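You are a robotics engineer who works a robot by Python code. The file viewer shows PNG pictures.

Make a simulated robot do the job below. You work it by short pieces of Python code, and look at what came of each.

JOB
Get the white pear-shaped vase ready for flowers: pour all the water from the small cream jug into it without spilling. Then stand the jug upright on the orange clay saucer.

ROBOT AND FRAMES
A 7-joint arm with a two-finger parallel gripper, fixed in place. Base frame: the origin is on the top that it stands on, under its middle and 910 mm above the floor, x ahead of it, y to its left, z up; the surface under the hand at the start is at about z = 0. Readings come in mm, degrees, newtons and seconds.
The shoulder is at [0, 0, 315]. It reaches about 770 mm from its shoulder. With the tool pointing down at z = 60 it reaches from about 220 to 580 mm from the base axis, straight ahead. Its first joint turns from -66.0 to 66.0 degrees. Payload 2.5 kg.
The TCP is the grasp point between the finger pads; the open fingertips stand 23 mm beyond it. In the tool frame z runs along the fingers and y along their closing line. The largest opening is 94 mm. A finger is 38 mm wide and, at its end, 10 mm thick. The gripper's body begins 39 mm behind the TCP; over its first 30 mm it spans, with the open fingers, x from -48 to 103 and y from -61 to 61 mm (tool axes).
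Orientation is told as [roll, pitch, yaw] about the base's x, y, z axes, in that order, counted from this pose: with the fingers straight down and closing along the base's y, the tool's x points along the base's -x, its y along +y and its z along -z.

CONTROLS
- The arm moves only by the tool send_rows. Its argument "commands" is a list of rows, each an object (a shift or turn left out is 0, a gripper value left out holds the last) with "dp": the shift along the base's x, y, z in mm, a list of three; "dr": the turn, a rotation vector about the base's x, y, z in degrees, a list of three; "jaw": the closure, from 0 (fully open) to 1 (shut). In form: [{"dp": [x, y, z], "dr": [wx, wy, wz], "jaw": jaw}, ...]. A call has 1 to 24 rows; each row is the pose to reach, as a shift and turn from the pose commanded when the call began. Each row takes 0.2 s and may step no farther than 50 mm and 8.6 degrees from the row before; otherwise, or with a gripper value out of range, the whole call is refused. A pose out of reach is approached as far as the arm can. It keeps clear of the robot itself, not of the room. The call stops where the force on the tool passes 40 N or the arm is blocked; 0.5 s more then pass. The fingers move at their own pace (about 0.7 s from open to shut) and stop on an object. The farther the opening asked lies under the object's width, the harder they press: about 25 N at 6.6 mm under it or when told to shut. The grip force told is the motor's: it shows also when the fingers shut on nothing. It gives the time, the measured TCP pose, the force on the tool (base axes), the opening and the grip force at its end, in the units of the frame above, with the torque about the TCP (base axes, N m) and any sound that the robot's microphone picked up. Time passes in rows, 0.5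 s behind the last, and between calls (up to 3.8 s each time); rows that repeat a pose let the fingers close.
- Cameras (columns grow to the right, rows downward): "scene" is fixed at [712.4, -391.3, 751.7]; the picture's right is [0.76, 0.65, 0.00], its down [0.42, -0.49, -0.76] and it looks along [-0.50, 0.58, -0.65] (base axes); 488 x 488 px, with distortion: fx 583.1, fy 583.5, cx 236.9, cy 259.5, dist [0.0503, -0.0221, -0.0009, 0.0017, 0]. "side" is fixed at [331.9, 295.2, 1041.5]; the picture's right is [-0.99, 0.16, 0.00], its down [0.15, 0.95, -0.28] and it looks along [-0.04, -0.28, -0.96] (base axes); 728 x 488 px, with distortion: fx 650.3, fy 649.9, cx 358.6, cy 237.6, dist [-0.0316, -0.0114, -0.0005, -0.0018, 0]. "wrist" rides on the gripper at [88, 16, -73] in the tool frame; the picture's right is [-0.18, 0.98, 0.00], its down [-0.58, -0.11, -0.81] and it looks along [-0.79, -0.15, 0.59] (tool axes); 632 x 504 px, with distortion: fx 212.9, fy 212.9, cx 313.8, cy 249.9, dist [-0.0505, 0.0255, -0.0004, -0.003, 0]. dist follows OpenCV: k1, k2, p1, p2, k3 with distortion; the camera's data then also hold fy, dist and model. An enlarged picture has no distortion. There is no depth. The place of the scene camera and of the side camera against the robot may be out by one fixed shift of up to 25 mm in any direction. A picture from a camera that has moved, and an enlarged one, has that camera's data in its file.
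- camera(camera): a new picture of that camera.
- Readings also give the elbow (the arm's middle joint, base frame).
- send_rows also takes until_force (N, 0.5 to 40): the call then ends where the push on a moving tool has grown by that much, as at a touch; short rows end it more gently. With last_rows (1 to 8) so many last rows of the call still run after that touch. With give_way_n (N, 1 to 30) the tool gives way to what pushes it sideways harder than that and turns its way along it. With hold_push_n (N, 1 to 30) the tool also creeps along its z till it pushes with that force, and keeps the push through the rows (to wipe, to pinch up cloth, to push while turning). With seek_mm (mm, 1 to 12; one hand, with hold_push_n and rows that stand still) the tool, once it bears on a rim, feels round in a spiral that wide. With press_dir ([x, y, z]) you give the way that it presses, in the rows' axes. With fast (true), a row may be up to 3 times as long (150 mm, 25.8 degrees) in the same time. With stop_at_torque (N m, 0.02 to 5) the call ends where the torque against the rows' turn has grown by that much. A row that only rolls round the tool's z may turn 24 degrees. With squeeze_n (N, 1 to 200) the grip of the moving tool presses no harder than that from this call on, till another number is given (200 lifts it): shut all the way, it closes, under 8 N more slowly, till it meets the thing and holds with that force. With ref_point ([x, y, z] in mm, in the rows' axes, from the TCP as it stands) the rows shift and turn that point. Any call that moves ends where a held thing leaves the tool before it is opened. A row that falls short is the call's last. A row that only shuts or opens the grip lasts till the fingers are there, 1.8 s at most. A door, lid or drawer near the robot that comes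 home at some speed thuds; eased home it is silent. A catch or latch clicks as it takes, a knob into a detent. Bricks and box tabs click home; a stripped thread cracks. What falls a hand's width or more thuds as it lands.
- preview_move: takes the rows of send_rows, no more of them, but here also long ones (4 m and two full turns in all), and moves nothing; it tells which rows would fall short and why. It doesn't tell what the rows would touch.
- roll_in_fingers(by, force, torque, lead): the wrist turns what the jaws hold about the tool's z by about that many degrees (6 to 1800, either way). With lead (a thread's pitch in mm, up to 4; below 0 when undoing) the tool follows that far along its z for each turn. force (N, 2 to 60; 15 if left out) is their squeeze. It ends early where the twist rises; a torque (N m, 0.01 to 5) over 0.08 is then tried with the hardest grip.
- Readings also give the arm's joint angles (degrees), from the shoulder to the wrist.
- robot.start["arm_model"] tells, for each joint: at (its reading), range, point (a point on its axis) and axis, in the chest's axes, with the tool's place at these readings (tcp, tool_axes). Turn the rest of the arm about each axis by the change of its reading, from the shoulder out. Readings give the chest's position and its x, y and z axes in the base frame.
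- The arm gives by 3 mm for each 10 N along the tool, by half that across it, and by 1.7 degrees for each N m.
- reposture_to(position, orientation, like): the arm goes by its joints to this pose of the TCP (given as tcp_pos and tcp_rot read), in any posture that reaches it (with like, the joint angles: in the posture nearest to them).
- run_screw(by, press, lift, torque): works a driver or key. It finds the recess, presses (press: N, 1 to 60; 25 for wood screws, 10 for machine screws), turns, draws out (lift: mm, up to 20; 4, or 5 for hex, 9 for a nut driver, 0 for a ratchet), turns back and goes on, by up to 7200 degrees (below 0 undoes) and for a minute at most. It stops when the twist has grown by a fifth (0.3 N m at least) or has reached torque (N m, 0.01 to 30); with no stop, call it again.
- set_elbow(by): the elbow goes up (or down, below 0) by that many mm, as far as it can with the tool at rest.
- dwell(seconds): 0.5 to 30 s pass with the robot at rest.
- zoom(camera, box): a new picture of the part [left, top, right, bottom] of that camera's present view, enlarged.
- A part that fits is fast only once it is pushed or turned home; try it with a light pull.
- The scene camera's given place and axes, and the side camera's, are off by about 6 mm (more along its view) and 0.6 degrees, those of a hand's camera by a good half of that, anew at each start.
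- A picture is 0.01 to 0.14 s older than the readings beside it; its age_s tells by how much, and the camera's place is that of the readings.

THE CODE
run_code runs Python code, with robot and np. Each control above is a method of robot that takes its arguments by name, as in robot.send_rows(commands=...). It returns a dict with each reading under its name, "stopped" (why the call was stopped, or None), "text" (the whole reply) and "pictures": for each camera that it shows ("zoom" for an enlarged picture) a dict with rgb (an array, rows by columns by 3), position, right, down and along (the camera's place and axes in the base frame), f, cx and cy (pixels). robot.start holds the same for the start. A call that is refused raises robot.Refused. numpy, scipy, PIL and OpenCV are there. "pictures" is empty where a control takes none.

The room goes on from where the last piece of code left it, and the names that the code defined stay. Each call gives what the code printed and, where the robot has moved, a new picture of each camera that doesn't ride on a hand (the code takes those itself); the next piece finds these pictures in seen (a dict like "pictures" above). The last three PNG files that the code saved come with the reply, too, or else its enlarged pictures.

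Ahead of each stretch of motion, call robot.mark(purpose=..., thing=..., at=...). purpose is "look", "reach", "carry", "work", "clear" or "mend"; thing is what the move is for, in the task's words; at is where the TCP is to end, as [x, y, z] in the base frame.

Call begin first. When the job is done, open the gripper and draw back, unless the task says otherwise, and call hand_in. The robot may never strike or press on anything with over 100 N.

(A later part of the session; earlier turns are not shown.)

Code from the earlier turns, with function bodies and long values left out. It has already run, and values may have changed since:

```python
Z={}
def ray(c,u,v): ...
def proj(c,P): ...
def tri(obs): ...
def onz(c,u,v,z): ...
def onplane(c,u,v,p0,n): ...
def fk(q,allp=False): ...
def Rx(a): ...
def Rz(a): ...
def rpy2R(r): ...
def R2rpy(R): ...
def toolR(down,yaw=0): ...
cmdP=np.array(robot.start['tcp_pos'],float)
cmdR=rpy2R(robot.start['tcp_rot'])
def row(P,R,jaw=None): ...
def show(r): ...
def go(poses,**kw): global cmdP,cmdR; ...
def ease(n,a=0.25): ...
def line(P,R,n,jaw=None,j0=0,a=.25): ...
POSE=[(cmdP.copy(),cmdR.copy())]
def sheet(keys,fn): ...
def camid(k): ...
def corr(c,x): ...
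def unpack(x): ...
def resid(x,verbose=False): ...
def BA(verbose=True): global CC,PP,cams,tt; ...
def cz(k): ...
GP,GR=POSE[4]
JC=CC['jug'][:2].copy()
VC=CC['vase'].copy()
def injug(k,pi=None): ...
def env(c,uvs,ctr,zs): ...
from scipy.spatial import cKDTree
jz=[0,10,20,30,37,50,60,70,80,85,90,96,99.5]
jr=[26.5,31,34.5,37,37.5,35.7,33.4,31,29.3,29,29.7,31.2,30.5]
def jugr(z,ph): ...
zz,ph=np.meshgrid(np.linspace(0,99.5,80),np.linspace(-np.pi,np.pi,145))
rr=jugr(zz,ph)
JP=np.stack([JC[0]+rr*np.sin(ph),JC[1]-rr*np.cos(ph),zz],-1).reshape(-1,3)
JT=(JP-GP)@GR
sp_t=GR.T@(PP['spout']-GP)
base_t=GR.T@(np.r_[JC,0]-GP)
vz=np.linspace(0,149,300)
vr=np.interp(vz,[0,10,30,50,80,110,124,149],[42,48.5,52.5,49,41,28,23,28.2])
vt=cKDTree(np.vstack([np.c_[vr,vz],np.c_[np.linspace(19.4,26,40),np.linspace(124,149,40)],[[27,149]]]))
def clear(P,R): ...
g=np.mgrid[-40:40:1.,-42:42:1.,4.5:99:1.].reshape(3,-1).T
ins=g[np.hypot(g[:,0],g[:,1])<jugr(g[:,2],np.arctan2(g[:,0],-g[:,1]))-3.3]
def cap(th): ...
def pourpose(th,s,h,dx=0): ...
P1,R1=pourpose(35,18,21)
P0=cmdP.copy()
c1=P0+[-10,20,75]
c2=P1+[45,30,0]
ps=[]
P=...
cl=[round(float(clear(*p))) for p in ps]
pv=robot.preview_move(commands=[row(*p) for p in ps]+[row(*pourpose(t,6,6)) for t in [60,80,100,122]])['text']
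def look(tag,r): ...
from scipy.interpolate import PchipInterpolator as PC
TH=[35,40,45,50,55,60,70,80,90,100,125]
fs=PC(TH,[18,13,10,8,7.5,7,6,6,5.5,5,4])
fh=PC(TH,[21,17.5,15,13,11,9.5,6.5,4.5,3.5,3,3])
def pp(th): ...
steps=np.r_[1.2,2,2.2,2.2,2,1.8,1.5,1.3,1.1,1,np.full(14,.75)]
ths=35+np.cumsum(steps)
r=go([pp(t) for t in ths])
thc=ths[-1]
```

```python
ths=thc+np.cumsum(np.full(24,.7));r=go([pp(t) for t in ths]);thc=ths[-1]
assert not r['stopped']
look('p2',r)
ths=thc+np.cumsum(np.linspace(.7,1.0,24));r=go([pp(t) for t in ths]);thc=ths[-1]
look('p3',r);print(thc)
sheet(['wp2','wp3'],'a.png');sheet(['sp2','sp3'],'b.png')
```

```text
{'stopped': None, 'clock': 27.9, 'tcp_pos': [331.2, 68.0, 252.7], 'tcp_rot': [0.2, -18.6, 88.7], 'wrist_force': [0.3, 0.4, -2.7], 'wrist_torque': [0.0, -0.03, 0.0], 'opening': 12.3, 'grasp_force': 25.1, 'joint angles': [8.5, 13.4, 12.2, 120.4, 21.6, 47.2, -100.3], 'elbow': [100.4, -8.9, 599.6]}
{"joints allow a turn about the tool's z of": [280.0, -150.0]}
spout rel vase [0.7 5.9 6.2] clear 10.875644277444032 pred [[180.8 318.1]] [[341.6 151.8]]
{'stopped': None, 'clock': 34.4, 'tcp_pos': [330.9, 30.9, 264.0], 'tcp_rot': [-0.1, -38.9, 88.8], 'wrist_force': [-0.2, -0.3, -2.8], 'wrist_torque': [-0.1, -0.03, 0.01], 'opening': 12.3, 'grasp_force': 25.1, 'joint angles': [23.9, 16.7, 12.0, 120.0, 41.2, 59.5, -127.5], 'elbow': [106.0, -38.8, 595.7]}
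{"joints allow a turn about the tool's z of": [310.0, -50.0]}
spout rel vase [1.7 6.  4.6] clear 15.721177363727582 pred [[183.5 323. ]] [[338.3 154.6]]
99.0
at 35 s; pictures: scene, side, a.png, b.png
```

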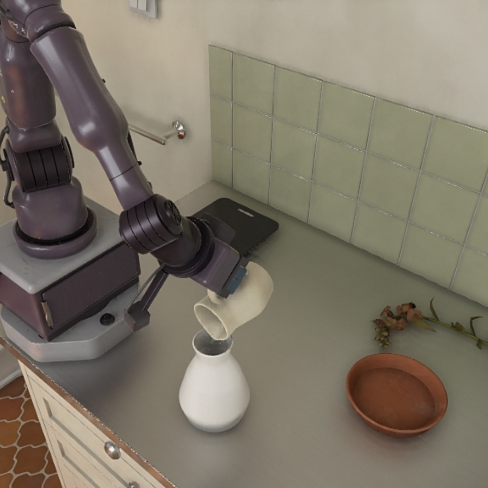

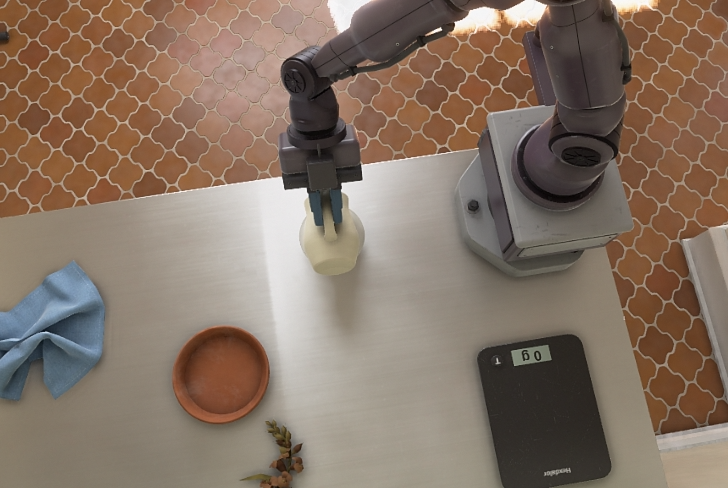

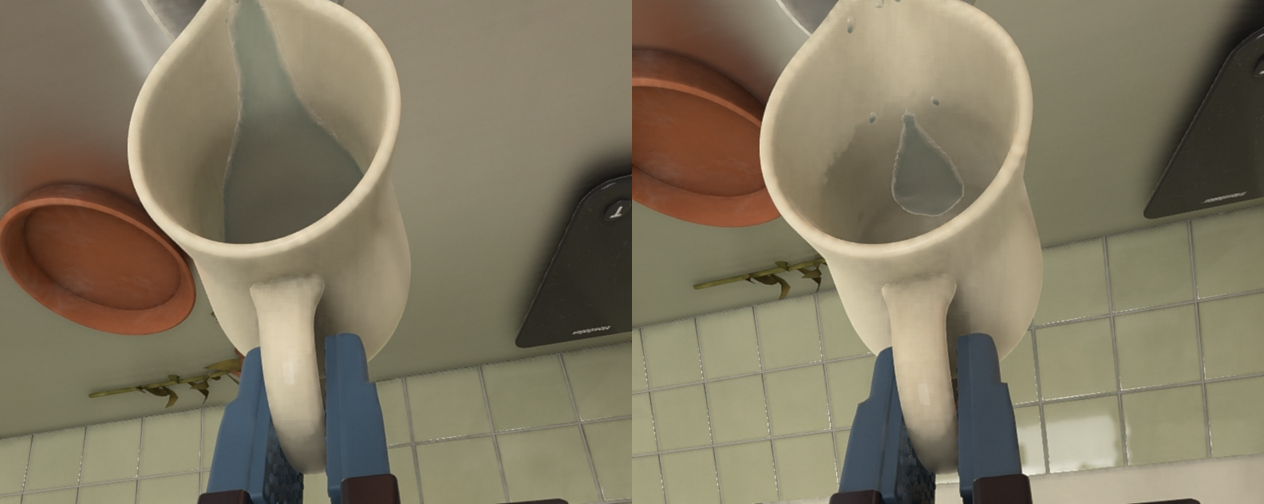

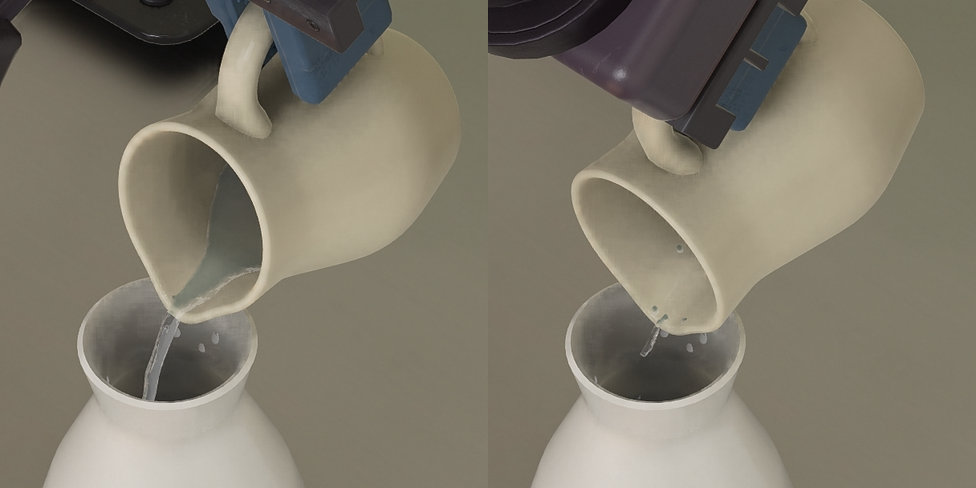

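```python
ths=list(thc+(120-thc)*ease(15,.2))+[120]*7
print(robot.preview_move(commands=[row(*pp(t)) for t in ths])['text'])
r=go([pp(t) for t in ths]);thc=120
look('p4',r)
```

```text
every row is in reach
{'stopped': None, 'clock': 43.1, 'tcp_pos': [328.8, -11.6, 260.5], 'tcp_rot': [-0.1, -60.0, 88.9], 'wrist_force': [-1.0, 0.5, -2.1], 'wrist_torque': [-0.1, 0.0, 0.0], 'opening': 12.3, 'grasp_force': 24.2, 'joint angles': [35.7, 27.5, 11.3, 115.8, 49.7, 76.1, -143.4], 'elbow': [134.1, -92.2, 568.9]}
{'mean force': [-0.19, 0.03, -2.24], "joints allow a turn about the tool's z of": [330.0, -30.0]}
spout rel vase [0.4 4.4 2.2] clear 15.486385296134609 pred [[177.1 329.1]] [[342.7 151.1]]
at 43 s; pictures: scene, side, a.png, b.png
```

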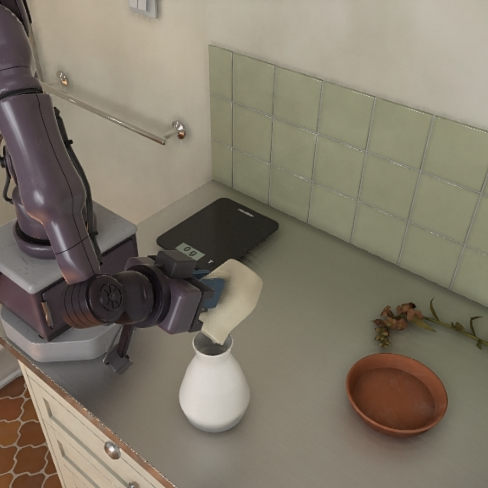

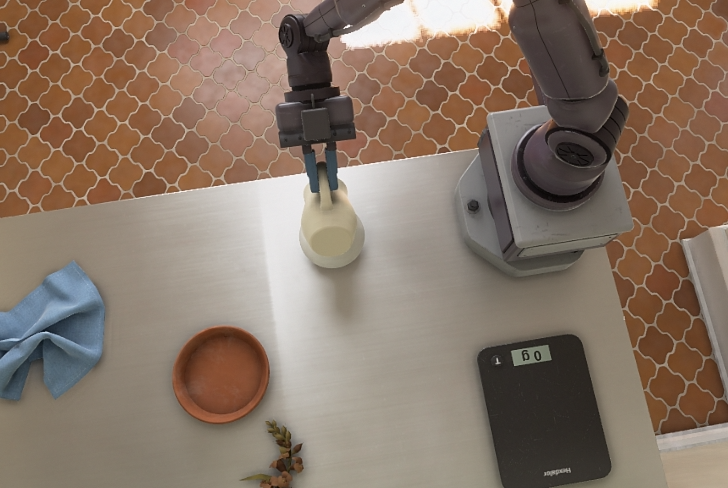

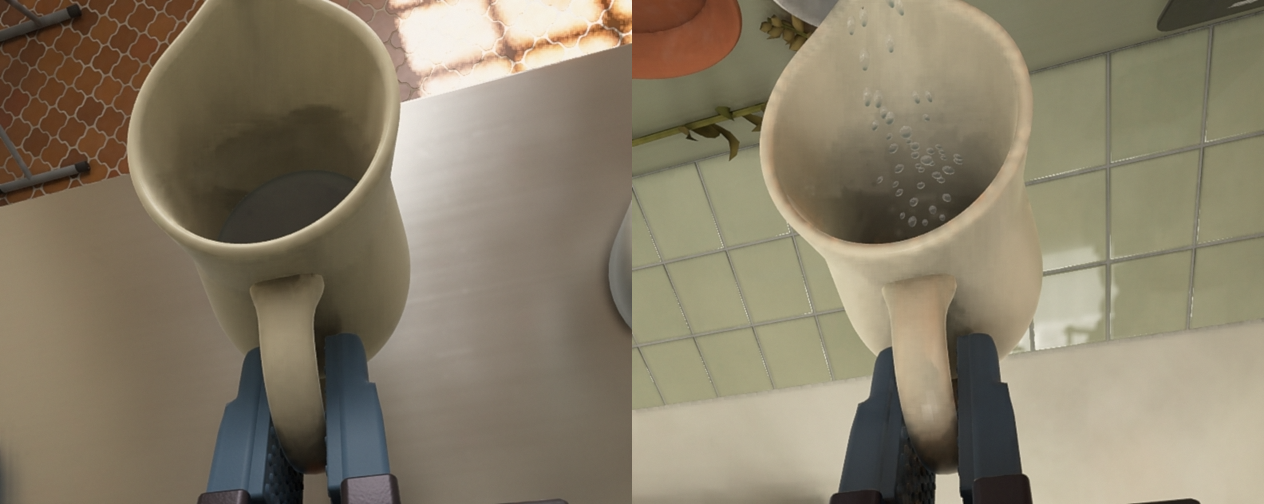

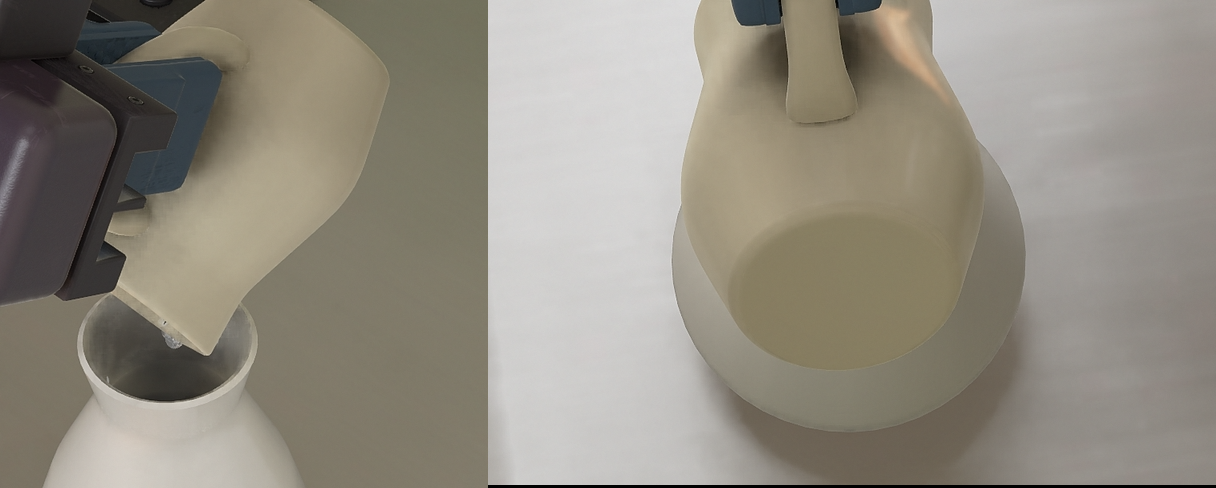

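```python
look('p5',r)
Z['sf']=robot.zoom(camera='scene',box=[360,270,470,380])['pictures']['zoom']
Z['df']=robot.zoom(camera='side',box=[205,398,340,488])['pictures']['zoom']
sheet(['sf','df'],'c.png')
```

```text
spout rel vase [0.4 4.4 2.2] clear 15.486385296134609 pred [[177.1 329.1]] [[342.7 151.1]]
at 43 s; pictures: a.png, b.png, c.png
```

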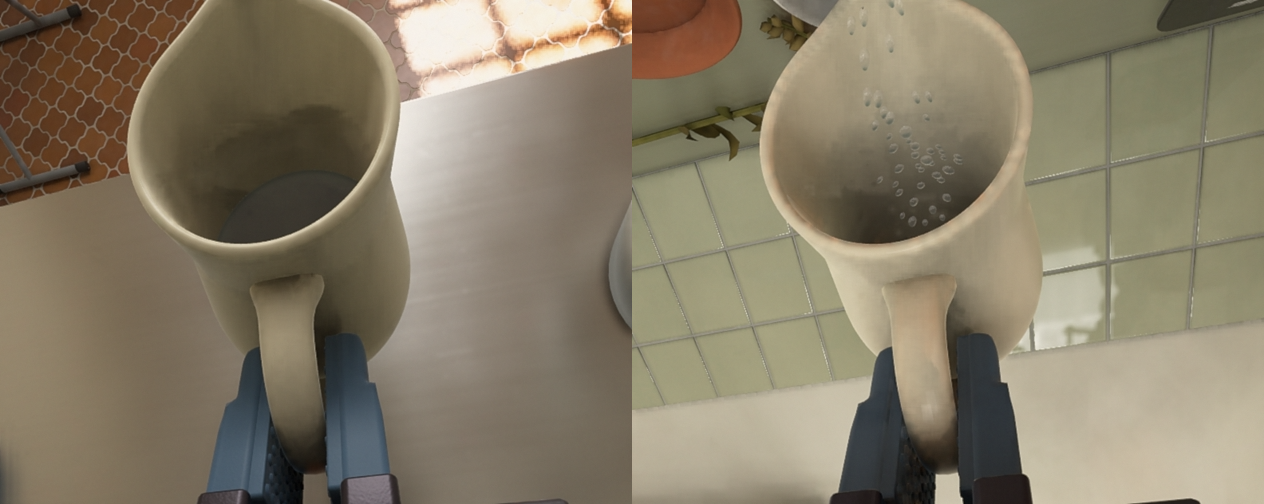

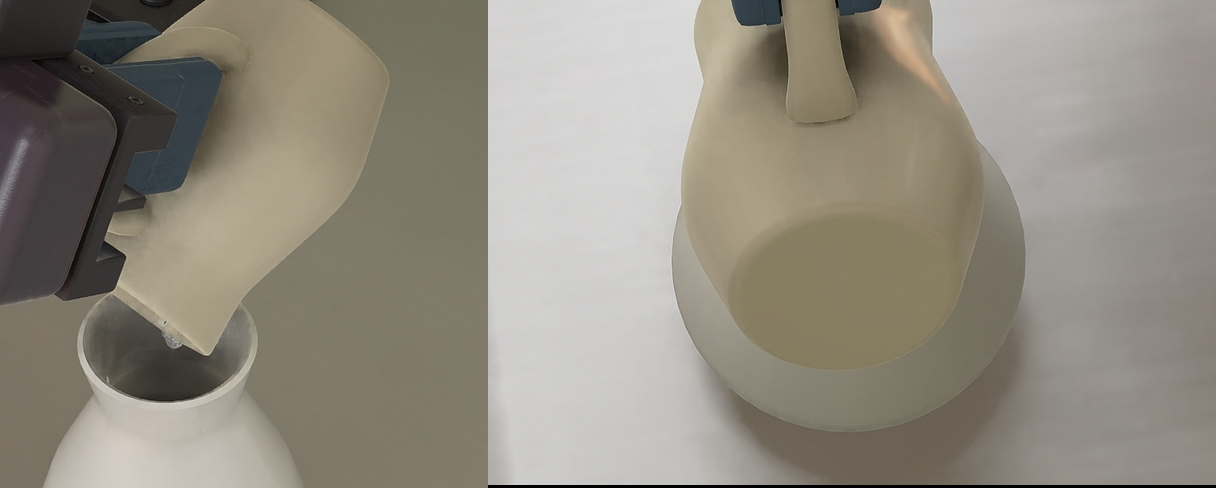

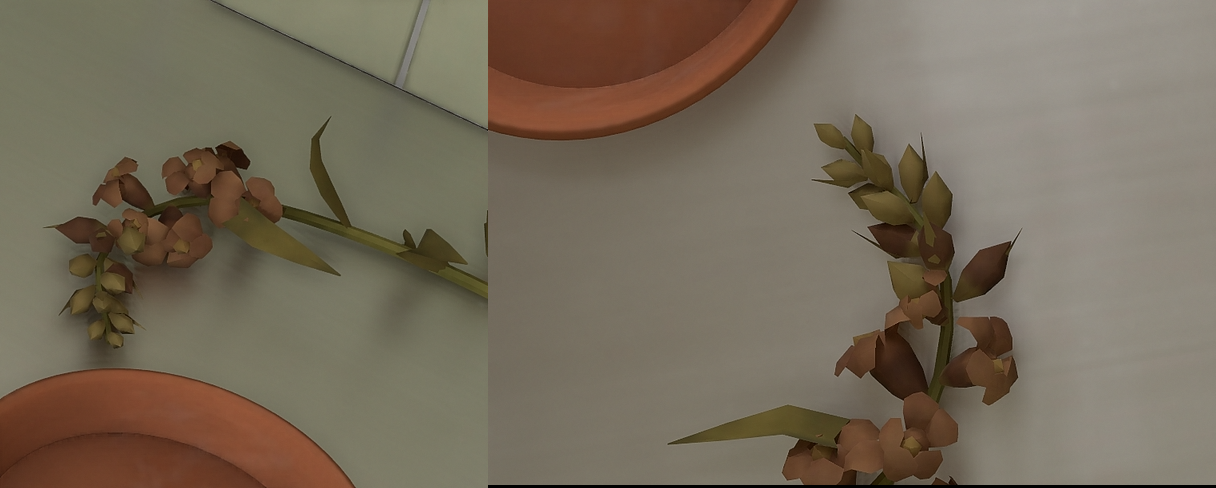

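```python
for a,b in [((341,276),(179,444)),((44,227),(535,227)),((197,166),(422,441)),((120,347),(326,124)),((112,174),(511,365))]:
    print(tri([(cz('sf'),*a),(cz('df'),*b)]))
SC=CC['sflo'][:2]
Rp=Rz(62)@toolR(30,-1.4)
Pp=np.r_[SC,5.0]-Rp@base_t;print('place',Pp)
bs=PC([30,45,60,90,120],[30,17,10,6,4.2]);bh=PC([30,45,60,90,120],[30,25,18,9,3])
ps=[pourpose(t,float(bs(t)),float(bh(t)),1.8) for t in 120-90*ease(17,.25)]
cl=[round(float(clear(*p))) for p in ps];print(cl)
pv=robot.preview_move(commands=[row(*p) for p in ps]+[row(Pp+[0,0,40],Rp),row(Pp-[0,0,5],Rp)])['text'];print(pv)
assert min(cl)>10 and 'every row' in pv
robot.mark(purpose='carry',thing='small cream jug',at=[float(x) for x in Pp])
r=go(ps);assert not r['stopped']
B0=cmdP+cmdR@base_t;B1=np.r_[SC,17.];c1=B0+[40,35,0];c2=B1+[0,0,95]
ps=[]
for s in ease(15,.35):
    B=(1-s)**3*B0+3*s*(1-s)**2*c1+3*s*s*(1-s)*c2+s**3*B1
    u=1-(1-s)**2;R=Rz(62*(1-(1-s)**1.4)-1.4)@Rx(30*(1-u))@toolR(30)
    ps.append((B-R@base_t,R))
def clear_s(P,R):
    Q=JT@R.T+P;return np.hypot(np.linalg.norm(Q[:,:2]-SC,axis=1)-72,Q[:,2]-24).min()
cl=[round(float(min(clear(*p),clear_s(*p)))) for p in ps];print(cl);assert min(cl)>15
r=go(ps)
POSE.append((np.array(r['tcp_pos']),rpy2R(r['tcp_rot'])))
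Z['wq']=robot.zoom(camera='wrist',box=[140,0,480,270])['pictures']['zoom']
Z['sq']=robot.zoom(camera='scene',box=[290,270,465,445])['pictures']['zoom']
Z['dq']=robot.zoom(camera='side',box=[140,318,335,448])['pictures']['zoom']
sheet(['w5j','wq'],'a.png');sheet(['sq','dq'],'b.png')
P,R=POSE[-1];print('base',P+R@base_t,'up',R@GR.T@[0,0,1]*57.3)
```

```text
(array([521.2, 357.1,  17.7]), [0.2, 0.2])
(array([417.1, 315. ,   7.3]), [0.3, 0.3])
(array([453.3, 366.1,  26.2]), [0.0, 0.0])
(array([472.4, 277.6,   9.3]), [0.2, 0.2])
(array([426.8, 350.2,  16.4]), [0.7, 0.7])
place [471.1 229.8  69.1]
[15, 16, 16, 17, 17, 18, 18, 17, 16, 15, 15, 17, 19, 21, 23, 25, 25]
every row is in reach
{'stopped': None, 'clock': 46.8, 'tcp_pos': [334.2, 146.8, 204.0], 'tcp_rot': [0.2, 29.8, 88.8], 'wrist_force': [-0.4, 0.7, -2.4], 'wrist_torque': [0.11, 0.03, 0.01], 'opening': 12.3, 'grasp_force': 24.9, 'joint angles': [-30.4, 32.6, 5.2, 104.7, -29.1, 65.2, -35.8], 'elbow': [159.5, 94.2, 551.6]}
{"joints allow a turn about the tool's z of": [230.0, -150.0]}
[27, 32, 41, 55, 74, 89, 77, 70, 62, 52, 47, 45, 43, 41, 40]
Traceback (most recent call last):
  File "code22", line 23, in <module>
    r=go(ps)
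  File "code6", line 15, in go
    r=robot.send_rows(commands=rows,**kw)
Refused: row 6 steps farther than a row can; nothing moved
at 47 s; pictures: scene, side
```

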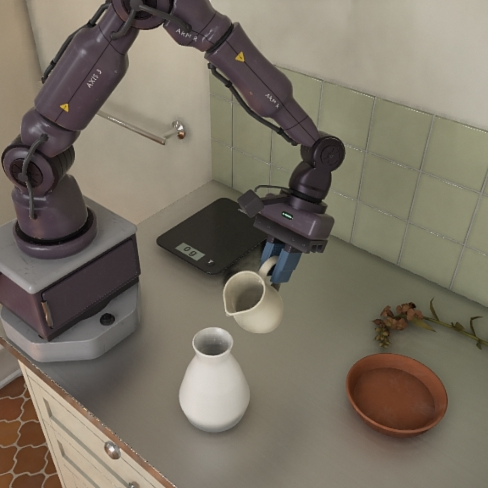

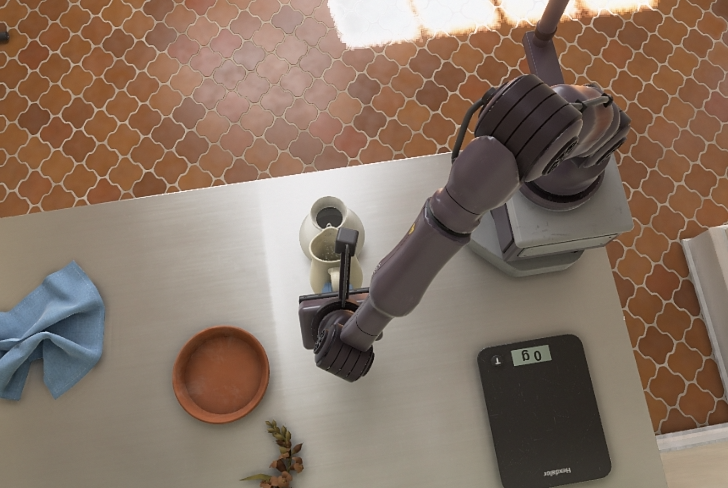

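```python
ps=[]
for s in ease(18,.3):
    B=(1-s)**3*B0+3*s*(1-s)**2*c1+3*s*s*(1-s)*c2+s**3*B1
    u=1-(1-s)**2;R=Rz(62*(1-(1-s)**1.4)-1.4)@Rx(30*(1-u))@toolR(30)
    ps.append((B-R@base_t,R))
cl=[round(float(min(clear(*p),clear_s(*p)))) for p in ps];print(cl);assert min(cl)>15
r=go(ps)
POSE.append((np.array(r['tcp_pos']),rpy2R(r['tcp_rot'])))
Z['wq']=robot.zoom(camera='wrist',box=[140,0,480,270])['pictures']['zoom']
Z['sq']=robot.zoom(camera='scene',box=[290,270,465,445])['pictures']['zoom']
Z['dq']=robot.zoom(camera='side',box=[140,318,335,448])['pictures']['zoom']
sheet(['w5j','wq'],'a.png');sheet(['sq','dq'],'b.png')
P,R=POSE[-1];print('base',P+R@base_t,'up',R@GR.T@[0,0,1]*57.3)
```

```text
[26, 30, 37, 47, 61, 78, 90, 80, 74, 68, 61, 53, 48, 45, 44, 42, 40, 40]
{'stopped': None, 'clock': 50.8, 'tcp_pos': [471.4, 231.9, 81.7], 'tcp_rot': [0.8, 60.1, 151.1], 'wrist_force': [0.0, -0.6, -2.1], 'wrist_torque': [0.04, 0.12, 0.0], 'opening': 12.3, 'grasp_force': 25.1, 'joint angles': [-46.6, 66.1, -7.0, 84.3, -84.1, 50.6, -36.0], 'elbow': [199.9, 204.9, 410.5]}
{"joints allow a turn about the tool's z of": [210.0, -130.0]}
base [530.  199.2  17.7] up [ 0.1  0.4 57.3]
at 51 s; pictures: scene, side, a.png, b.png
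```

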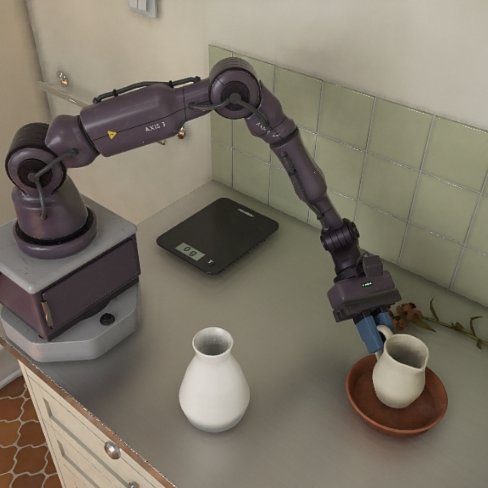

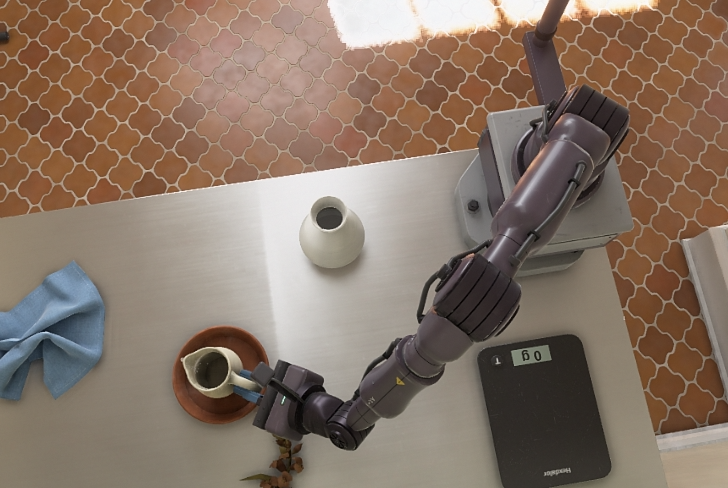

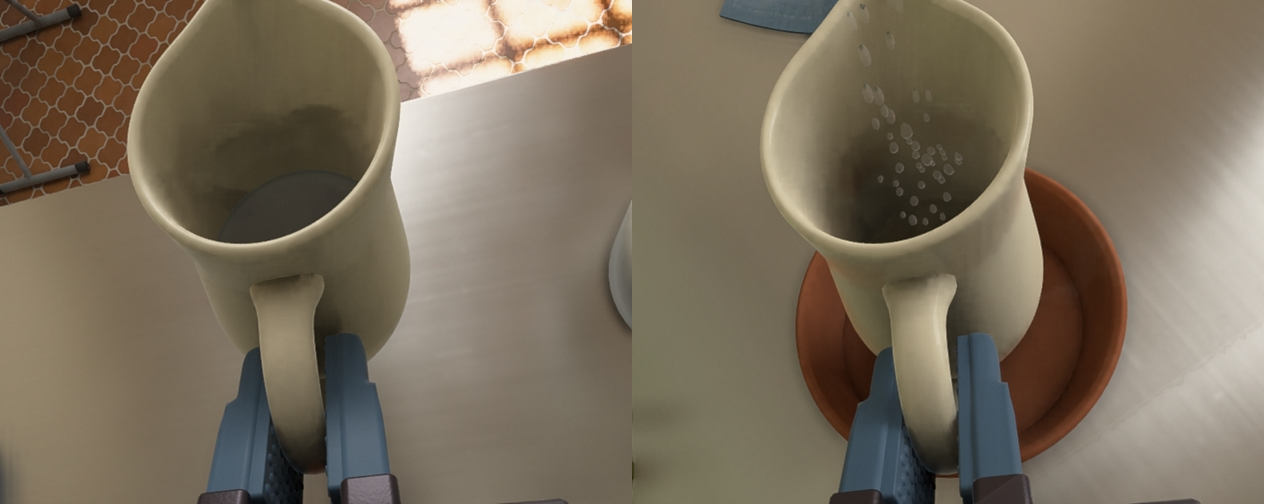

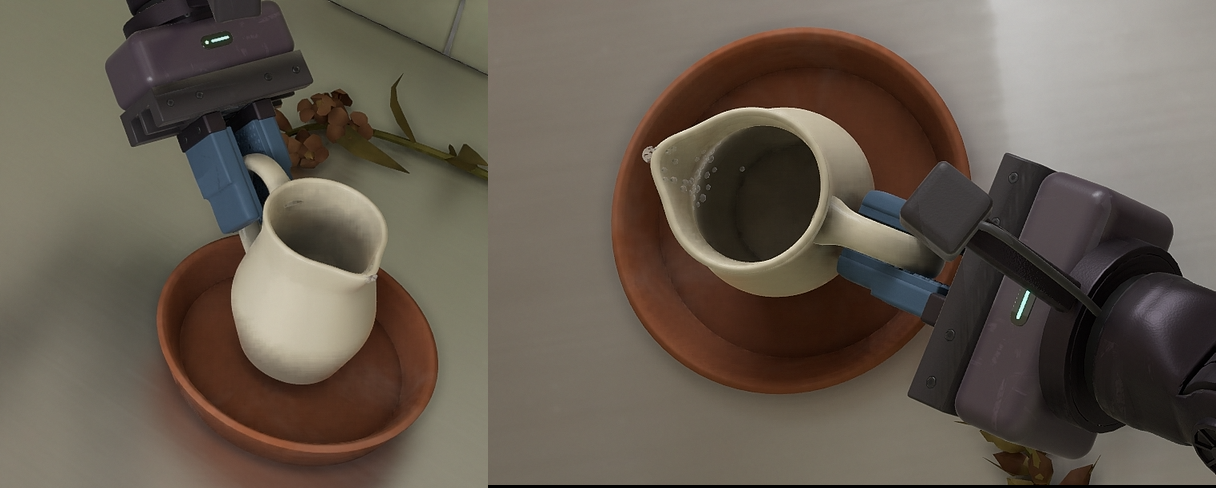

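```python
P0=cmdP.copy()
r=go([(P0-[0,0,d],cmdR) for d in [3,6,8.5,10,11,12,13,14,15,16]],until_force=2.5)
P,R=np.array(r['tcp_pos']),rpy2R(r['tcp_rot']);print('base',P+R@base_t,'up',R@GR.T@[0,0,1]*57.3)
Z['wr']=robot.zoom(camera='wrist',box=[140,0,480,270])['pictures']['zoom']
Z['sr']=robot.zoom(camera='scene',box=[290,270,465,445])['pictures']['zoom']
sheet(['sr','wr'],'a.png')
```

```text
clock: 52.5
tcp_pos: [470.5, 230.2, 72.3]
tcp_rot: [0.5, 60.2, 151.0]
wrist_force: [-0.1, -0.1, 0.9]
wrist_torque: [0.07, 0.02, 0.01]
opening: 12.3
grasp_force: 24.5
joint angles: [-46.8, 67.6, -7.3, 83.6, -84.6, 50.6, -34.7]
elbow: [203.0, 206.4, 403.8]
joints allow a turn about the tool's z of: [210.0, -130.0]
chest position: [0.3, 0.3, 315.6]
chest axes: [[1.0, 0.0, 0.0], [0.0, 1.0, 0.0], [0.0, 0.0, 1.0]]
stopped in row 6: the force on the tool changed by as much as was asked; the commanded pose now lies on the row's line, as far along as the tool got
{'stopped': "stopped in row 6: the force on the tool changed by as much as was asked; the commanded pose now lies on the row's line, as far along as the tool got", 'clock': 52.5, 'tcp_pos': [470.5, 230.2, 72.3], 'tcp_rot': [0.5, 60.2, 151.0], 'wrist_force': [-0.1, -0.1, 0.9], 'wrist_torque': [0.07, 0.02, 0.01], 'opening': 12.3, 'grasp_force': 24.5, 'joint angles': [-46.8, 67.6, -7.3, 83.6, -84.6, 50.6, -34.7], 'elbow': [203.0, 206.4, 403.8]}
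{"joints allow a turn about the tool's z of": [210.0, -130.0], 'stopped in row 6': "the force on the tool changed by as much as was asked; the commanded pose now lies on the row's line, as far along as the tool got"}
base [529.4 197.8   8.4] up [-0.1  0.3 57.3]
at 53 s; pictures: scene, side, a.png
```

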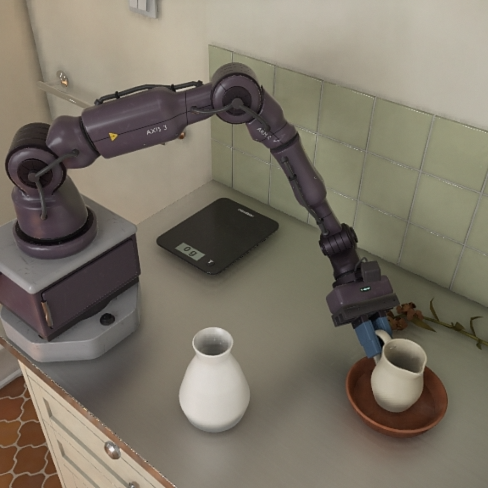

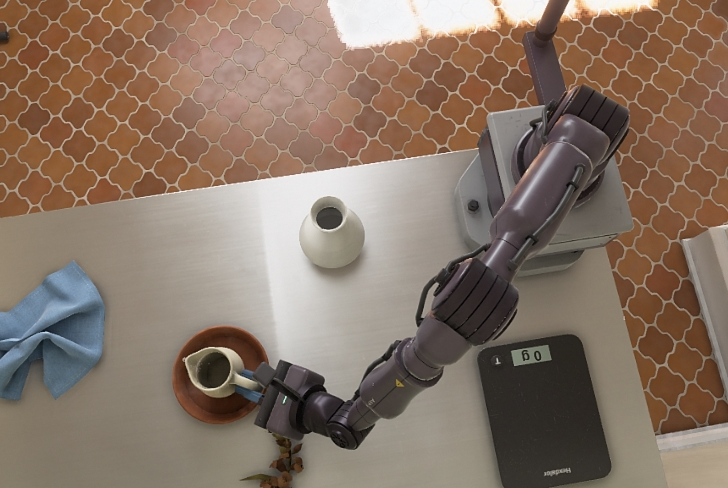

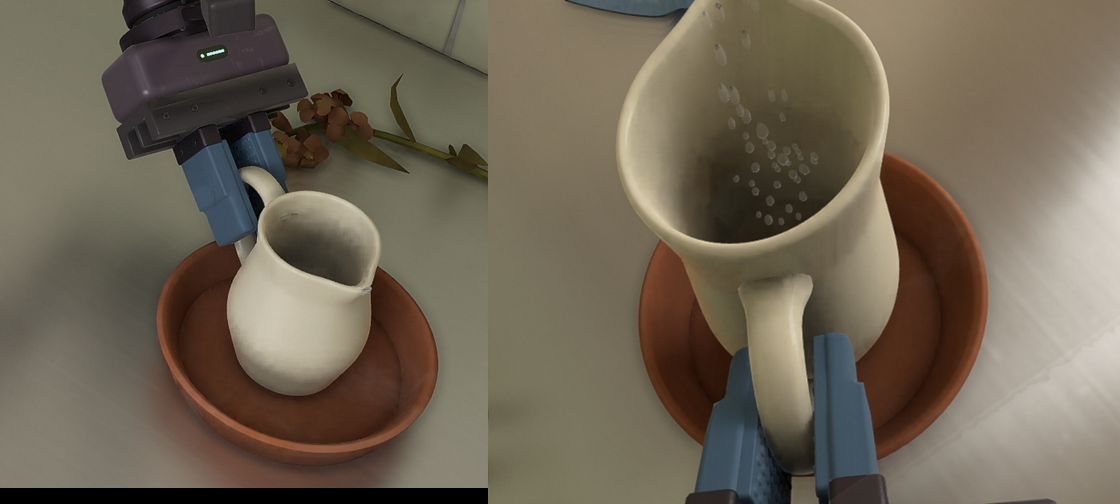

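```python
P0=cmdP.copy();Pe=P0-70*cmdR[:,2]+[0,0,75]
robot.mark(purpose='clear',thing='small cream jug',at=[float(x) for x in Pe])
ps=[(P0,cmdR,.8),(P0,cmdR,.55)]+line(Pe,cmdR,8,jaw=0,j0=.5,a=.4)
ps=[(a,b,max(0,c)) for a,b,c in ps]
r=go(ps);print(r['text'])
Z['se']=robot.zoom(camera='scene',box=[290,270,465,445])['pictures']['zoom']
Z['de']=robot.zoom(camera='side',box=[140,318,305,428])['pictures']['zoom']
Z['sve']=robot.zoom(camera='scene',box=[130,300,300,470])['pictures']['zoom']
Z['dve']=robot.zoom(camera='side',box=[240,180,426,304])['pictures']['zoom']
we=robot.camera(camera='wrist')['pictures']['wrist']
sheet(['se','de'],'a.png');sheet(['sve','dve'],'b.png');sheet([we['rgb']],'c.png')
```

```text
{'stopped': None, 'clock': 55.3, 'tcp_pos': [417.2, 260.5, 181.0], 'tcp_rot': [0.1, 60.1, 150.9], 'wrist_force': [0.1, -0.4, 0.1], 'wrist_torque': [-0.01, -0.01, 0.01], 'opening': 92.7, 'grasp_force': 0.1, 'joint angles': [-52.1, 48.3, -4.0, 95.9, -77.7, 57.4, -42.2], 'elbow': [149.4, 191.3, 493.3]}
{"joints allow a turn about the tool's z of": [210.0, -130.0]}
clock: 55.3
tcp_pos: [417.2, 260.5, 181.0]
tcp_rot: [0.1, 60.1, 150.9]
wrist_force: [0.1, -0.4, 0.1]
wrist_torque: [-0.01, -0.01, 0.01]
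opening: 92.7
grasp_force: 0.1
joint angles: [-52.1, 48.3, -4.0, 95.9, -77.7, 57.4, -42.2]
elbow: [149.4, 191.3, 493.3]
joints allow a turn about the tool's z of: [210.0, -130.0]
chest position: [0.3, 0.3, 315.6]
chest axes: [[1.0, 0.0, 0.0], [0.0, 1.0, 0.0], [0.0, 0.0, 1.0]]
at 55 s; pictures: scene, side, a.png, b.png, c.png
```

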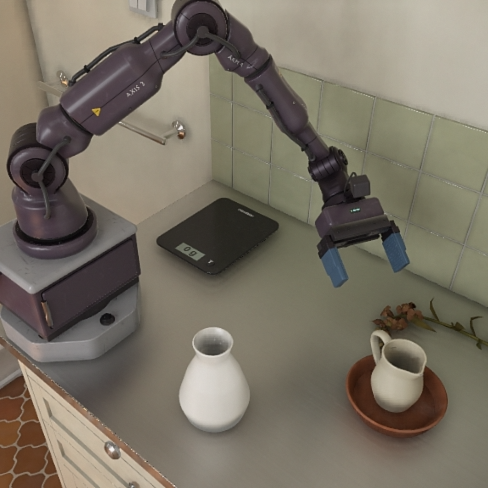

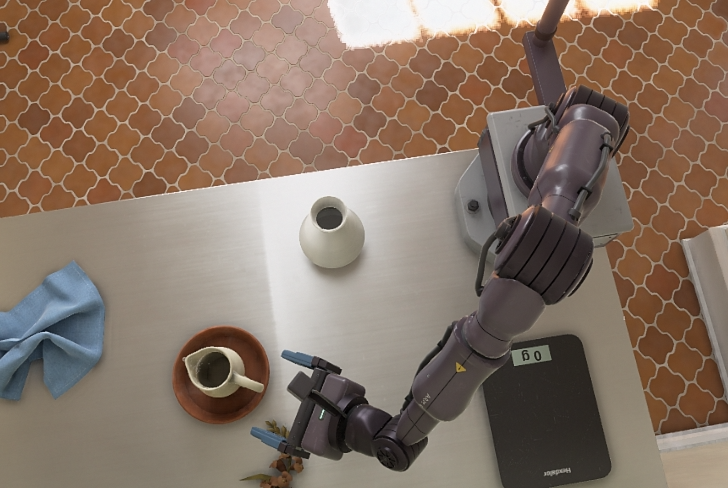

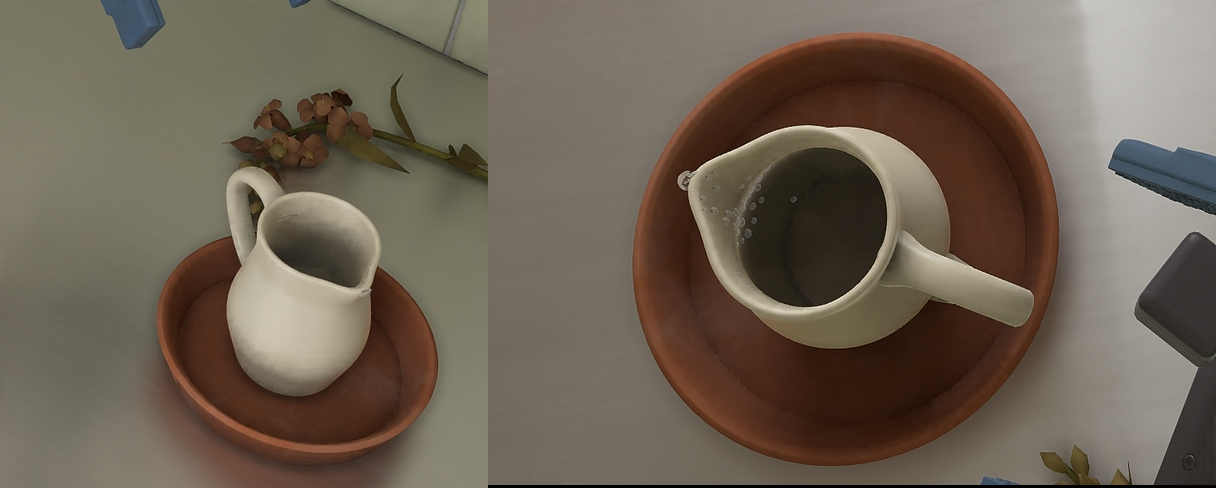

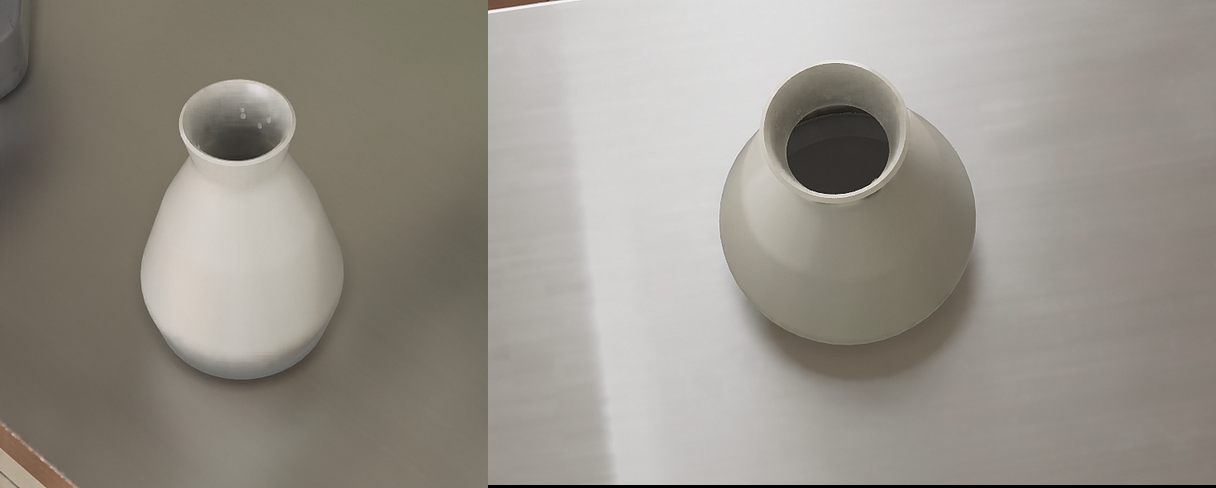

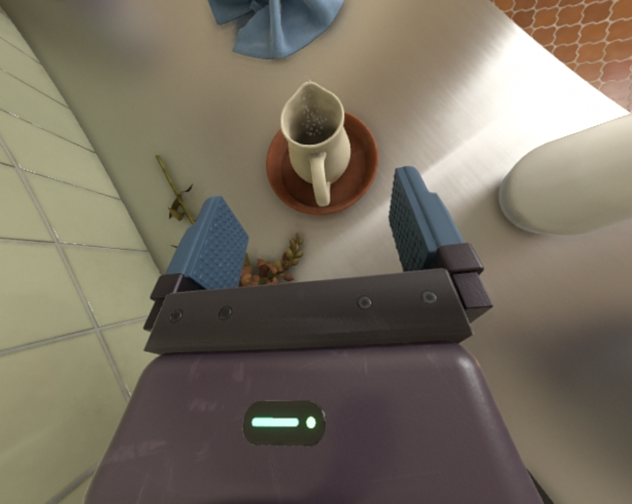

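Request:
hand_in()

```text
Handed in.
```

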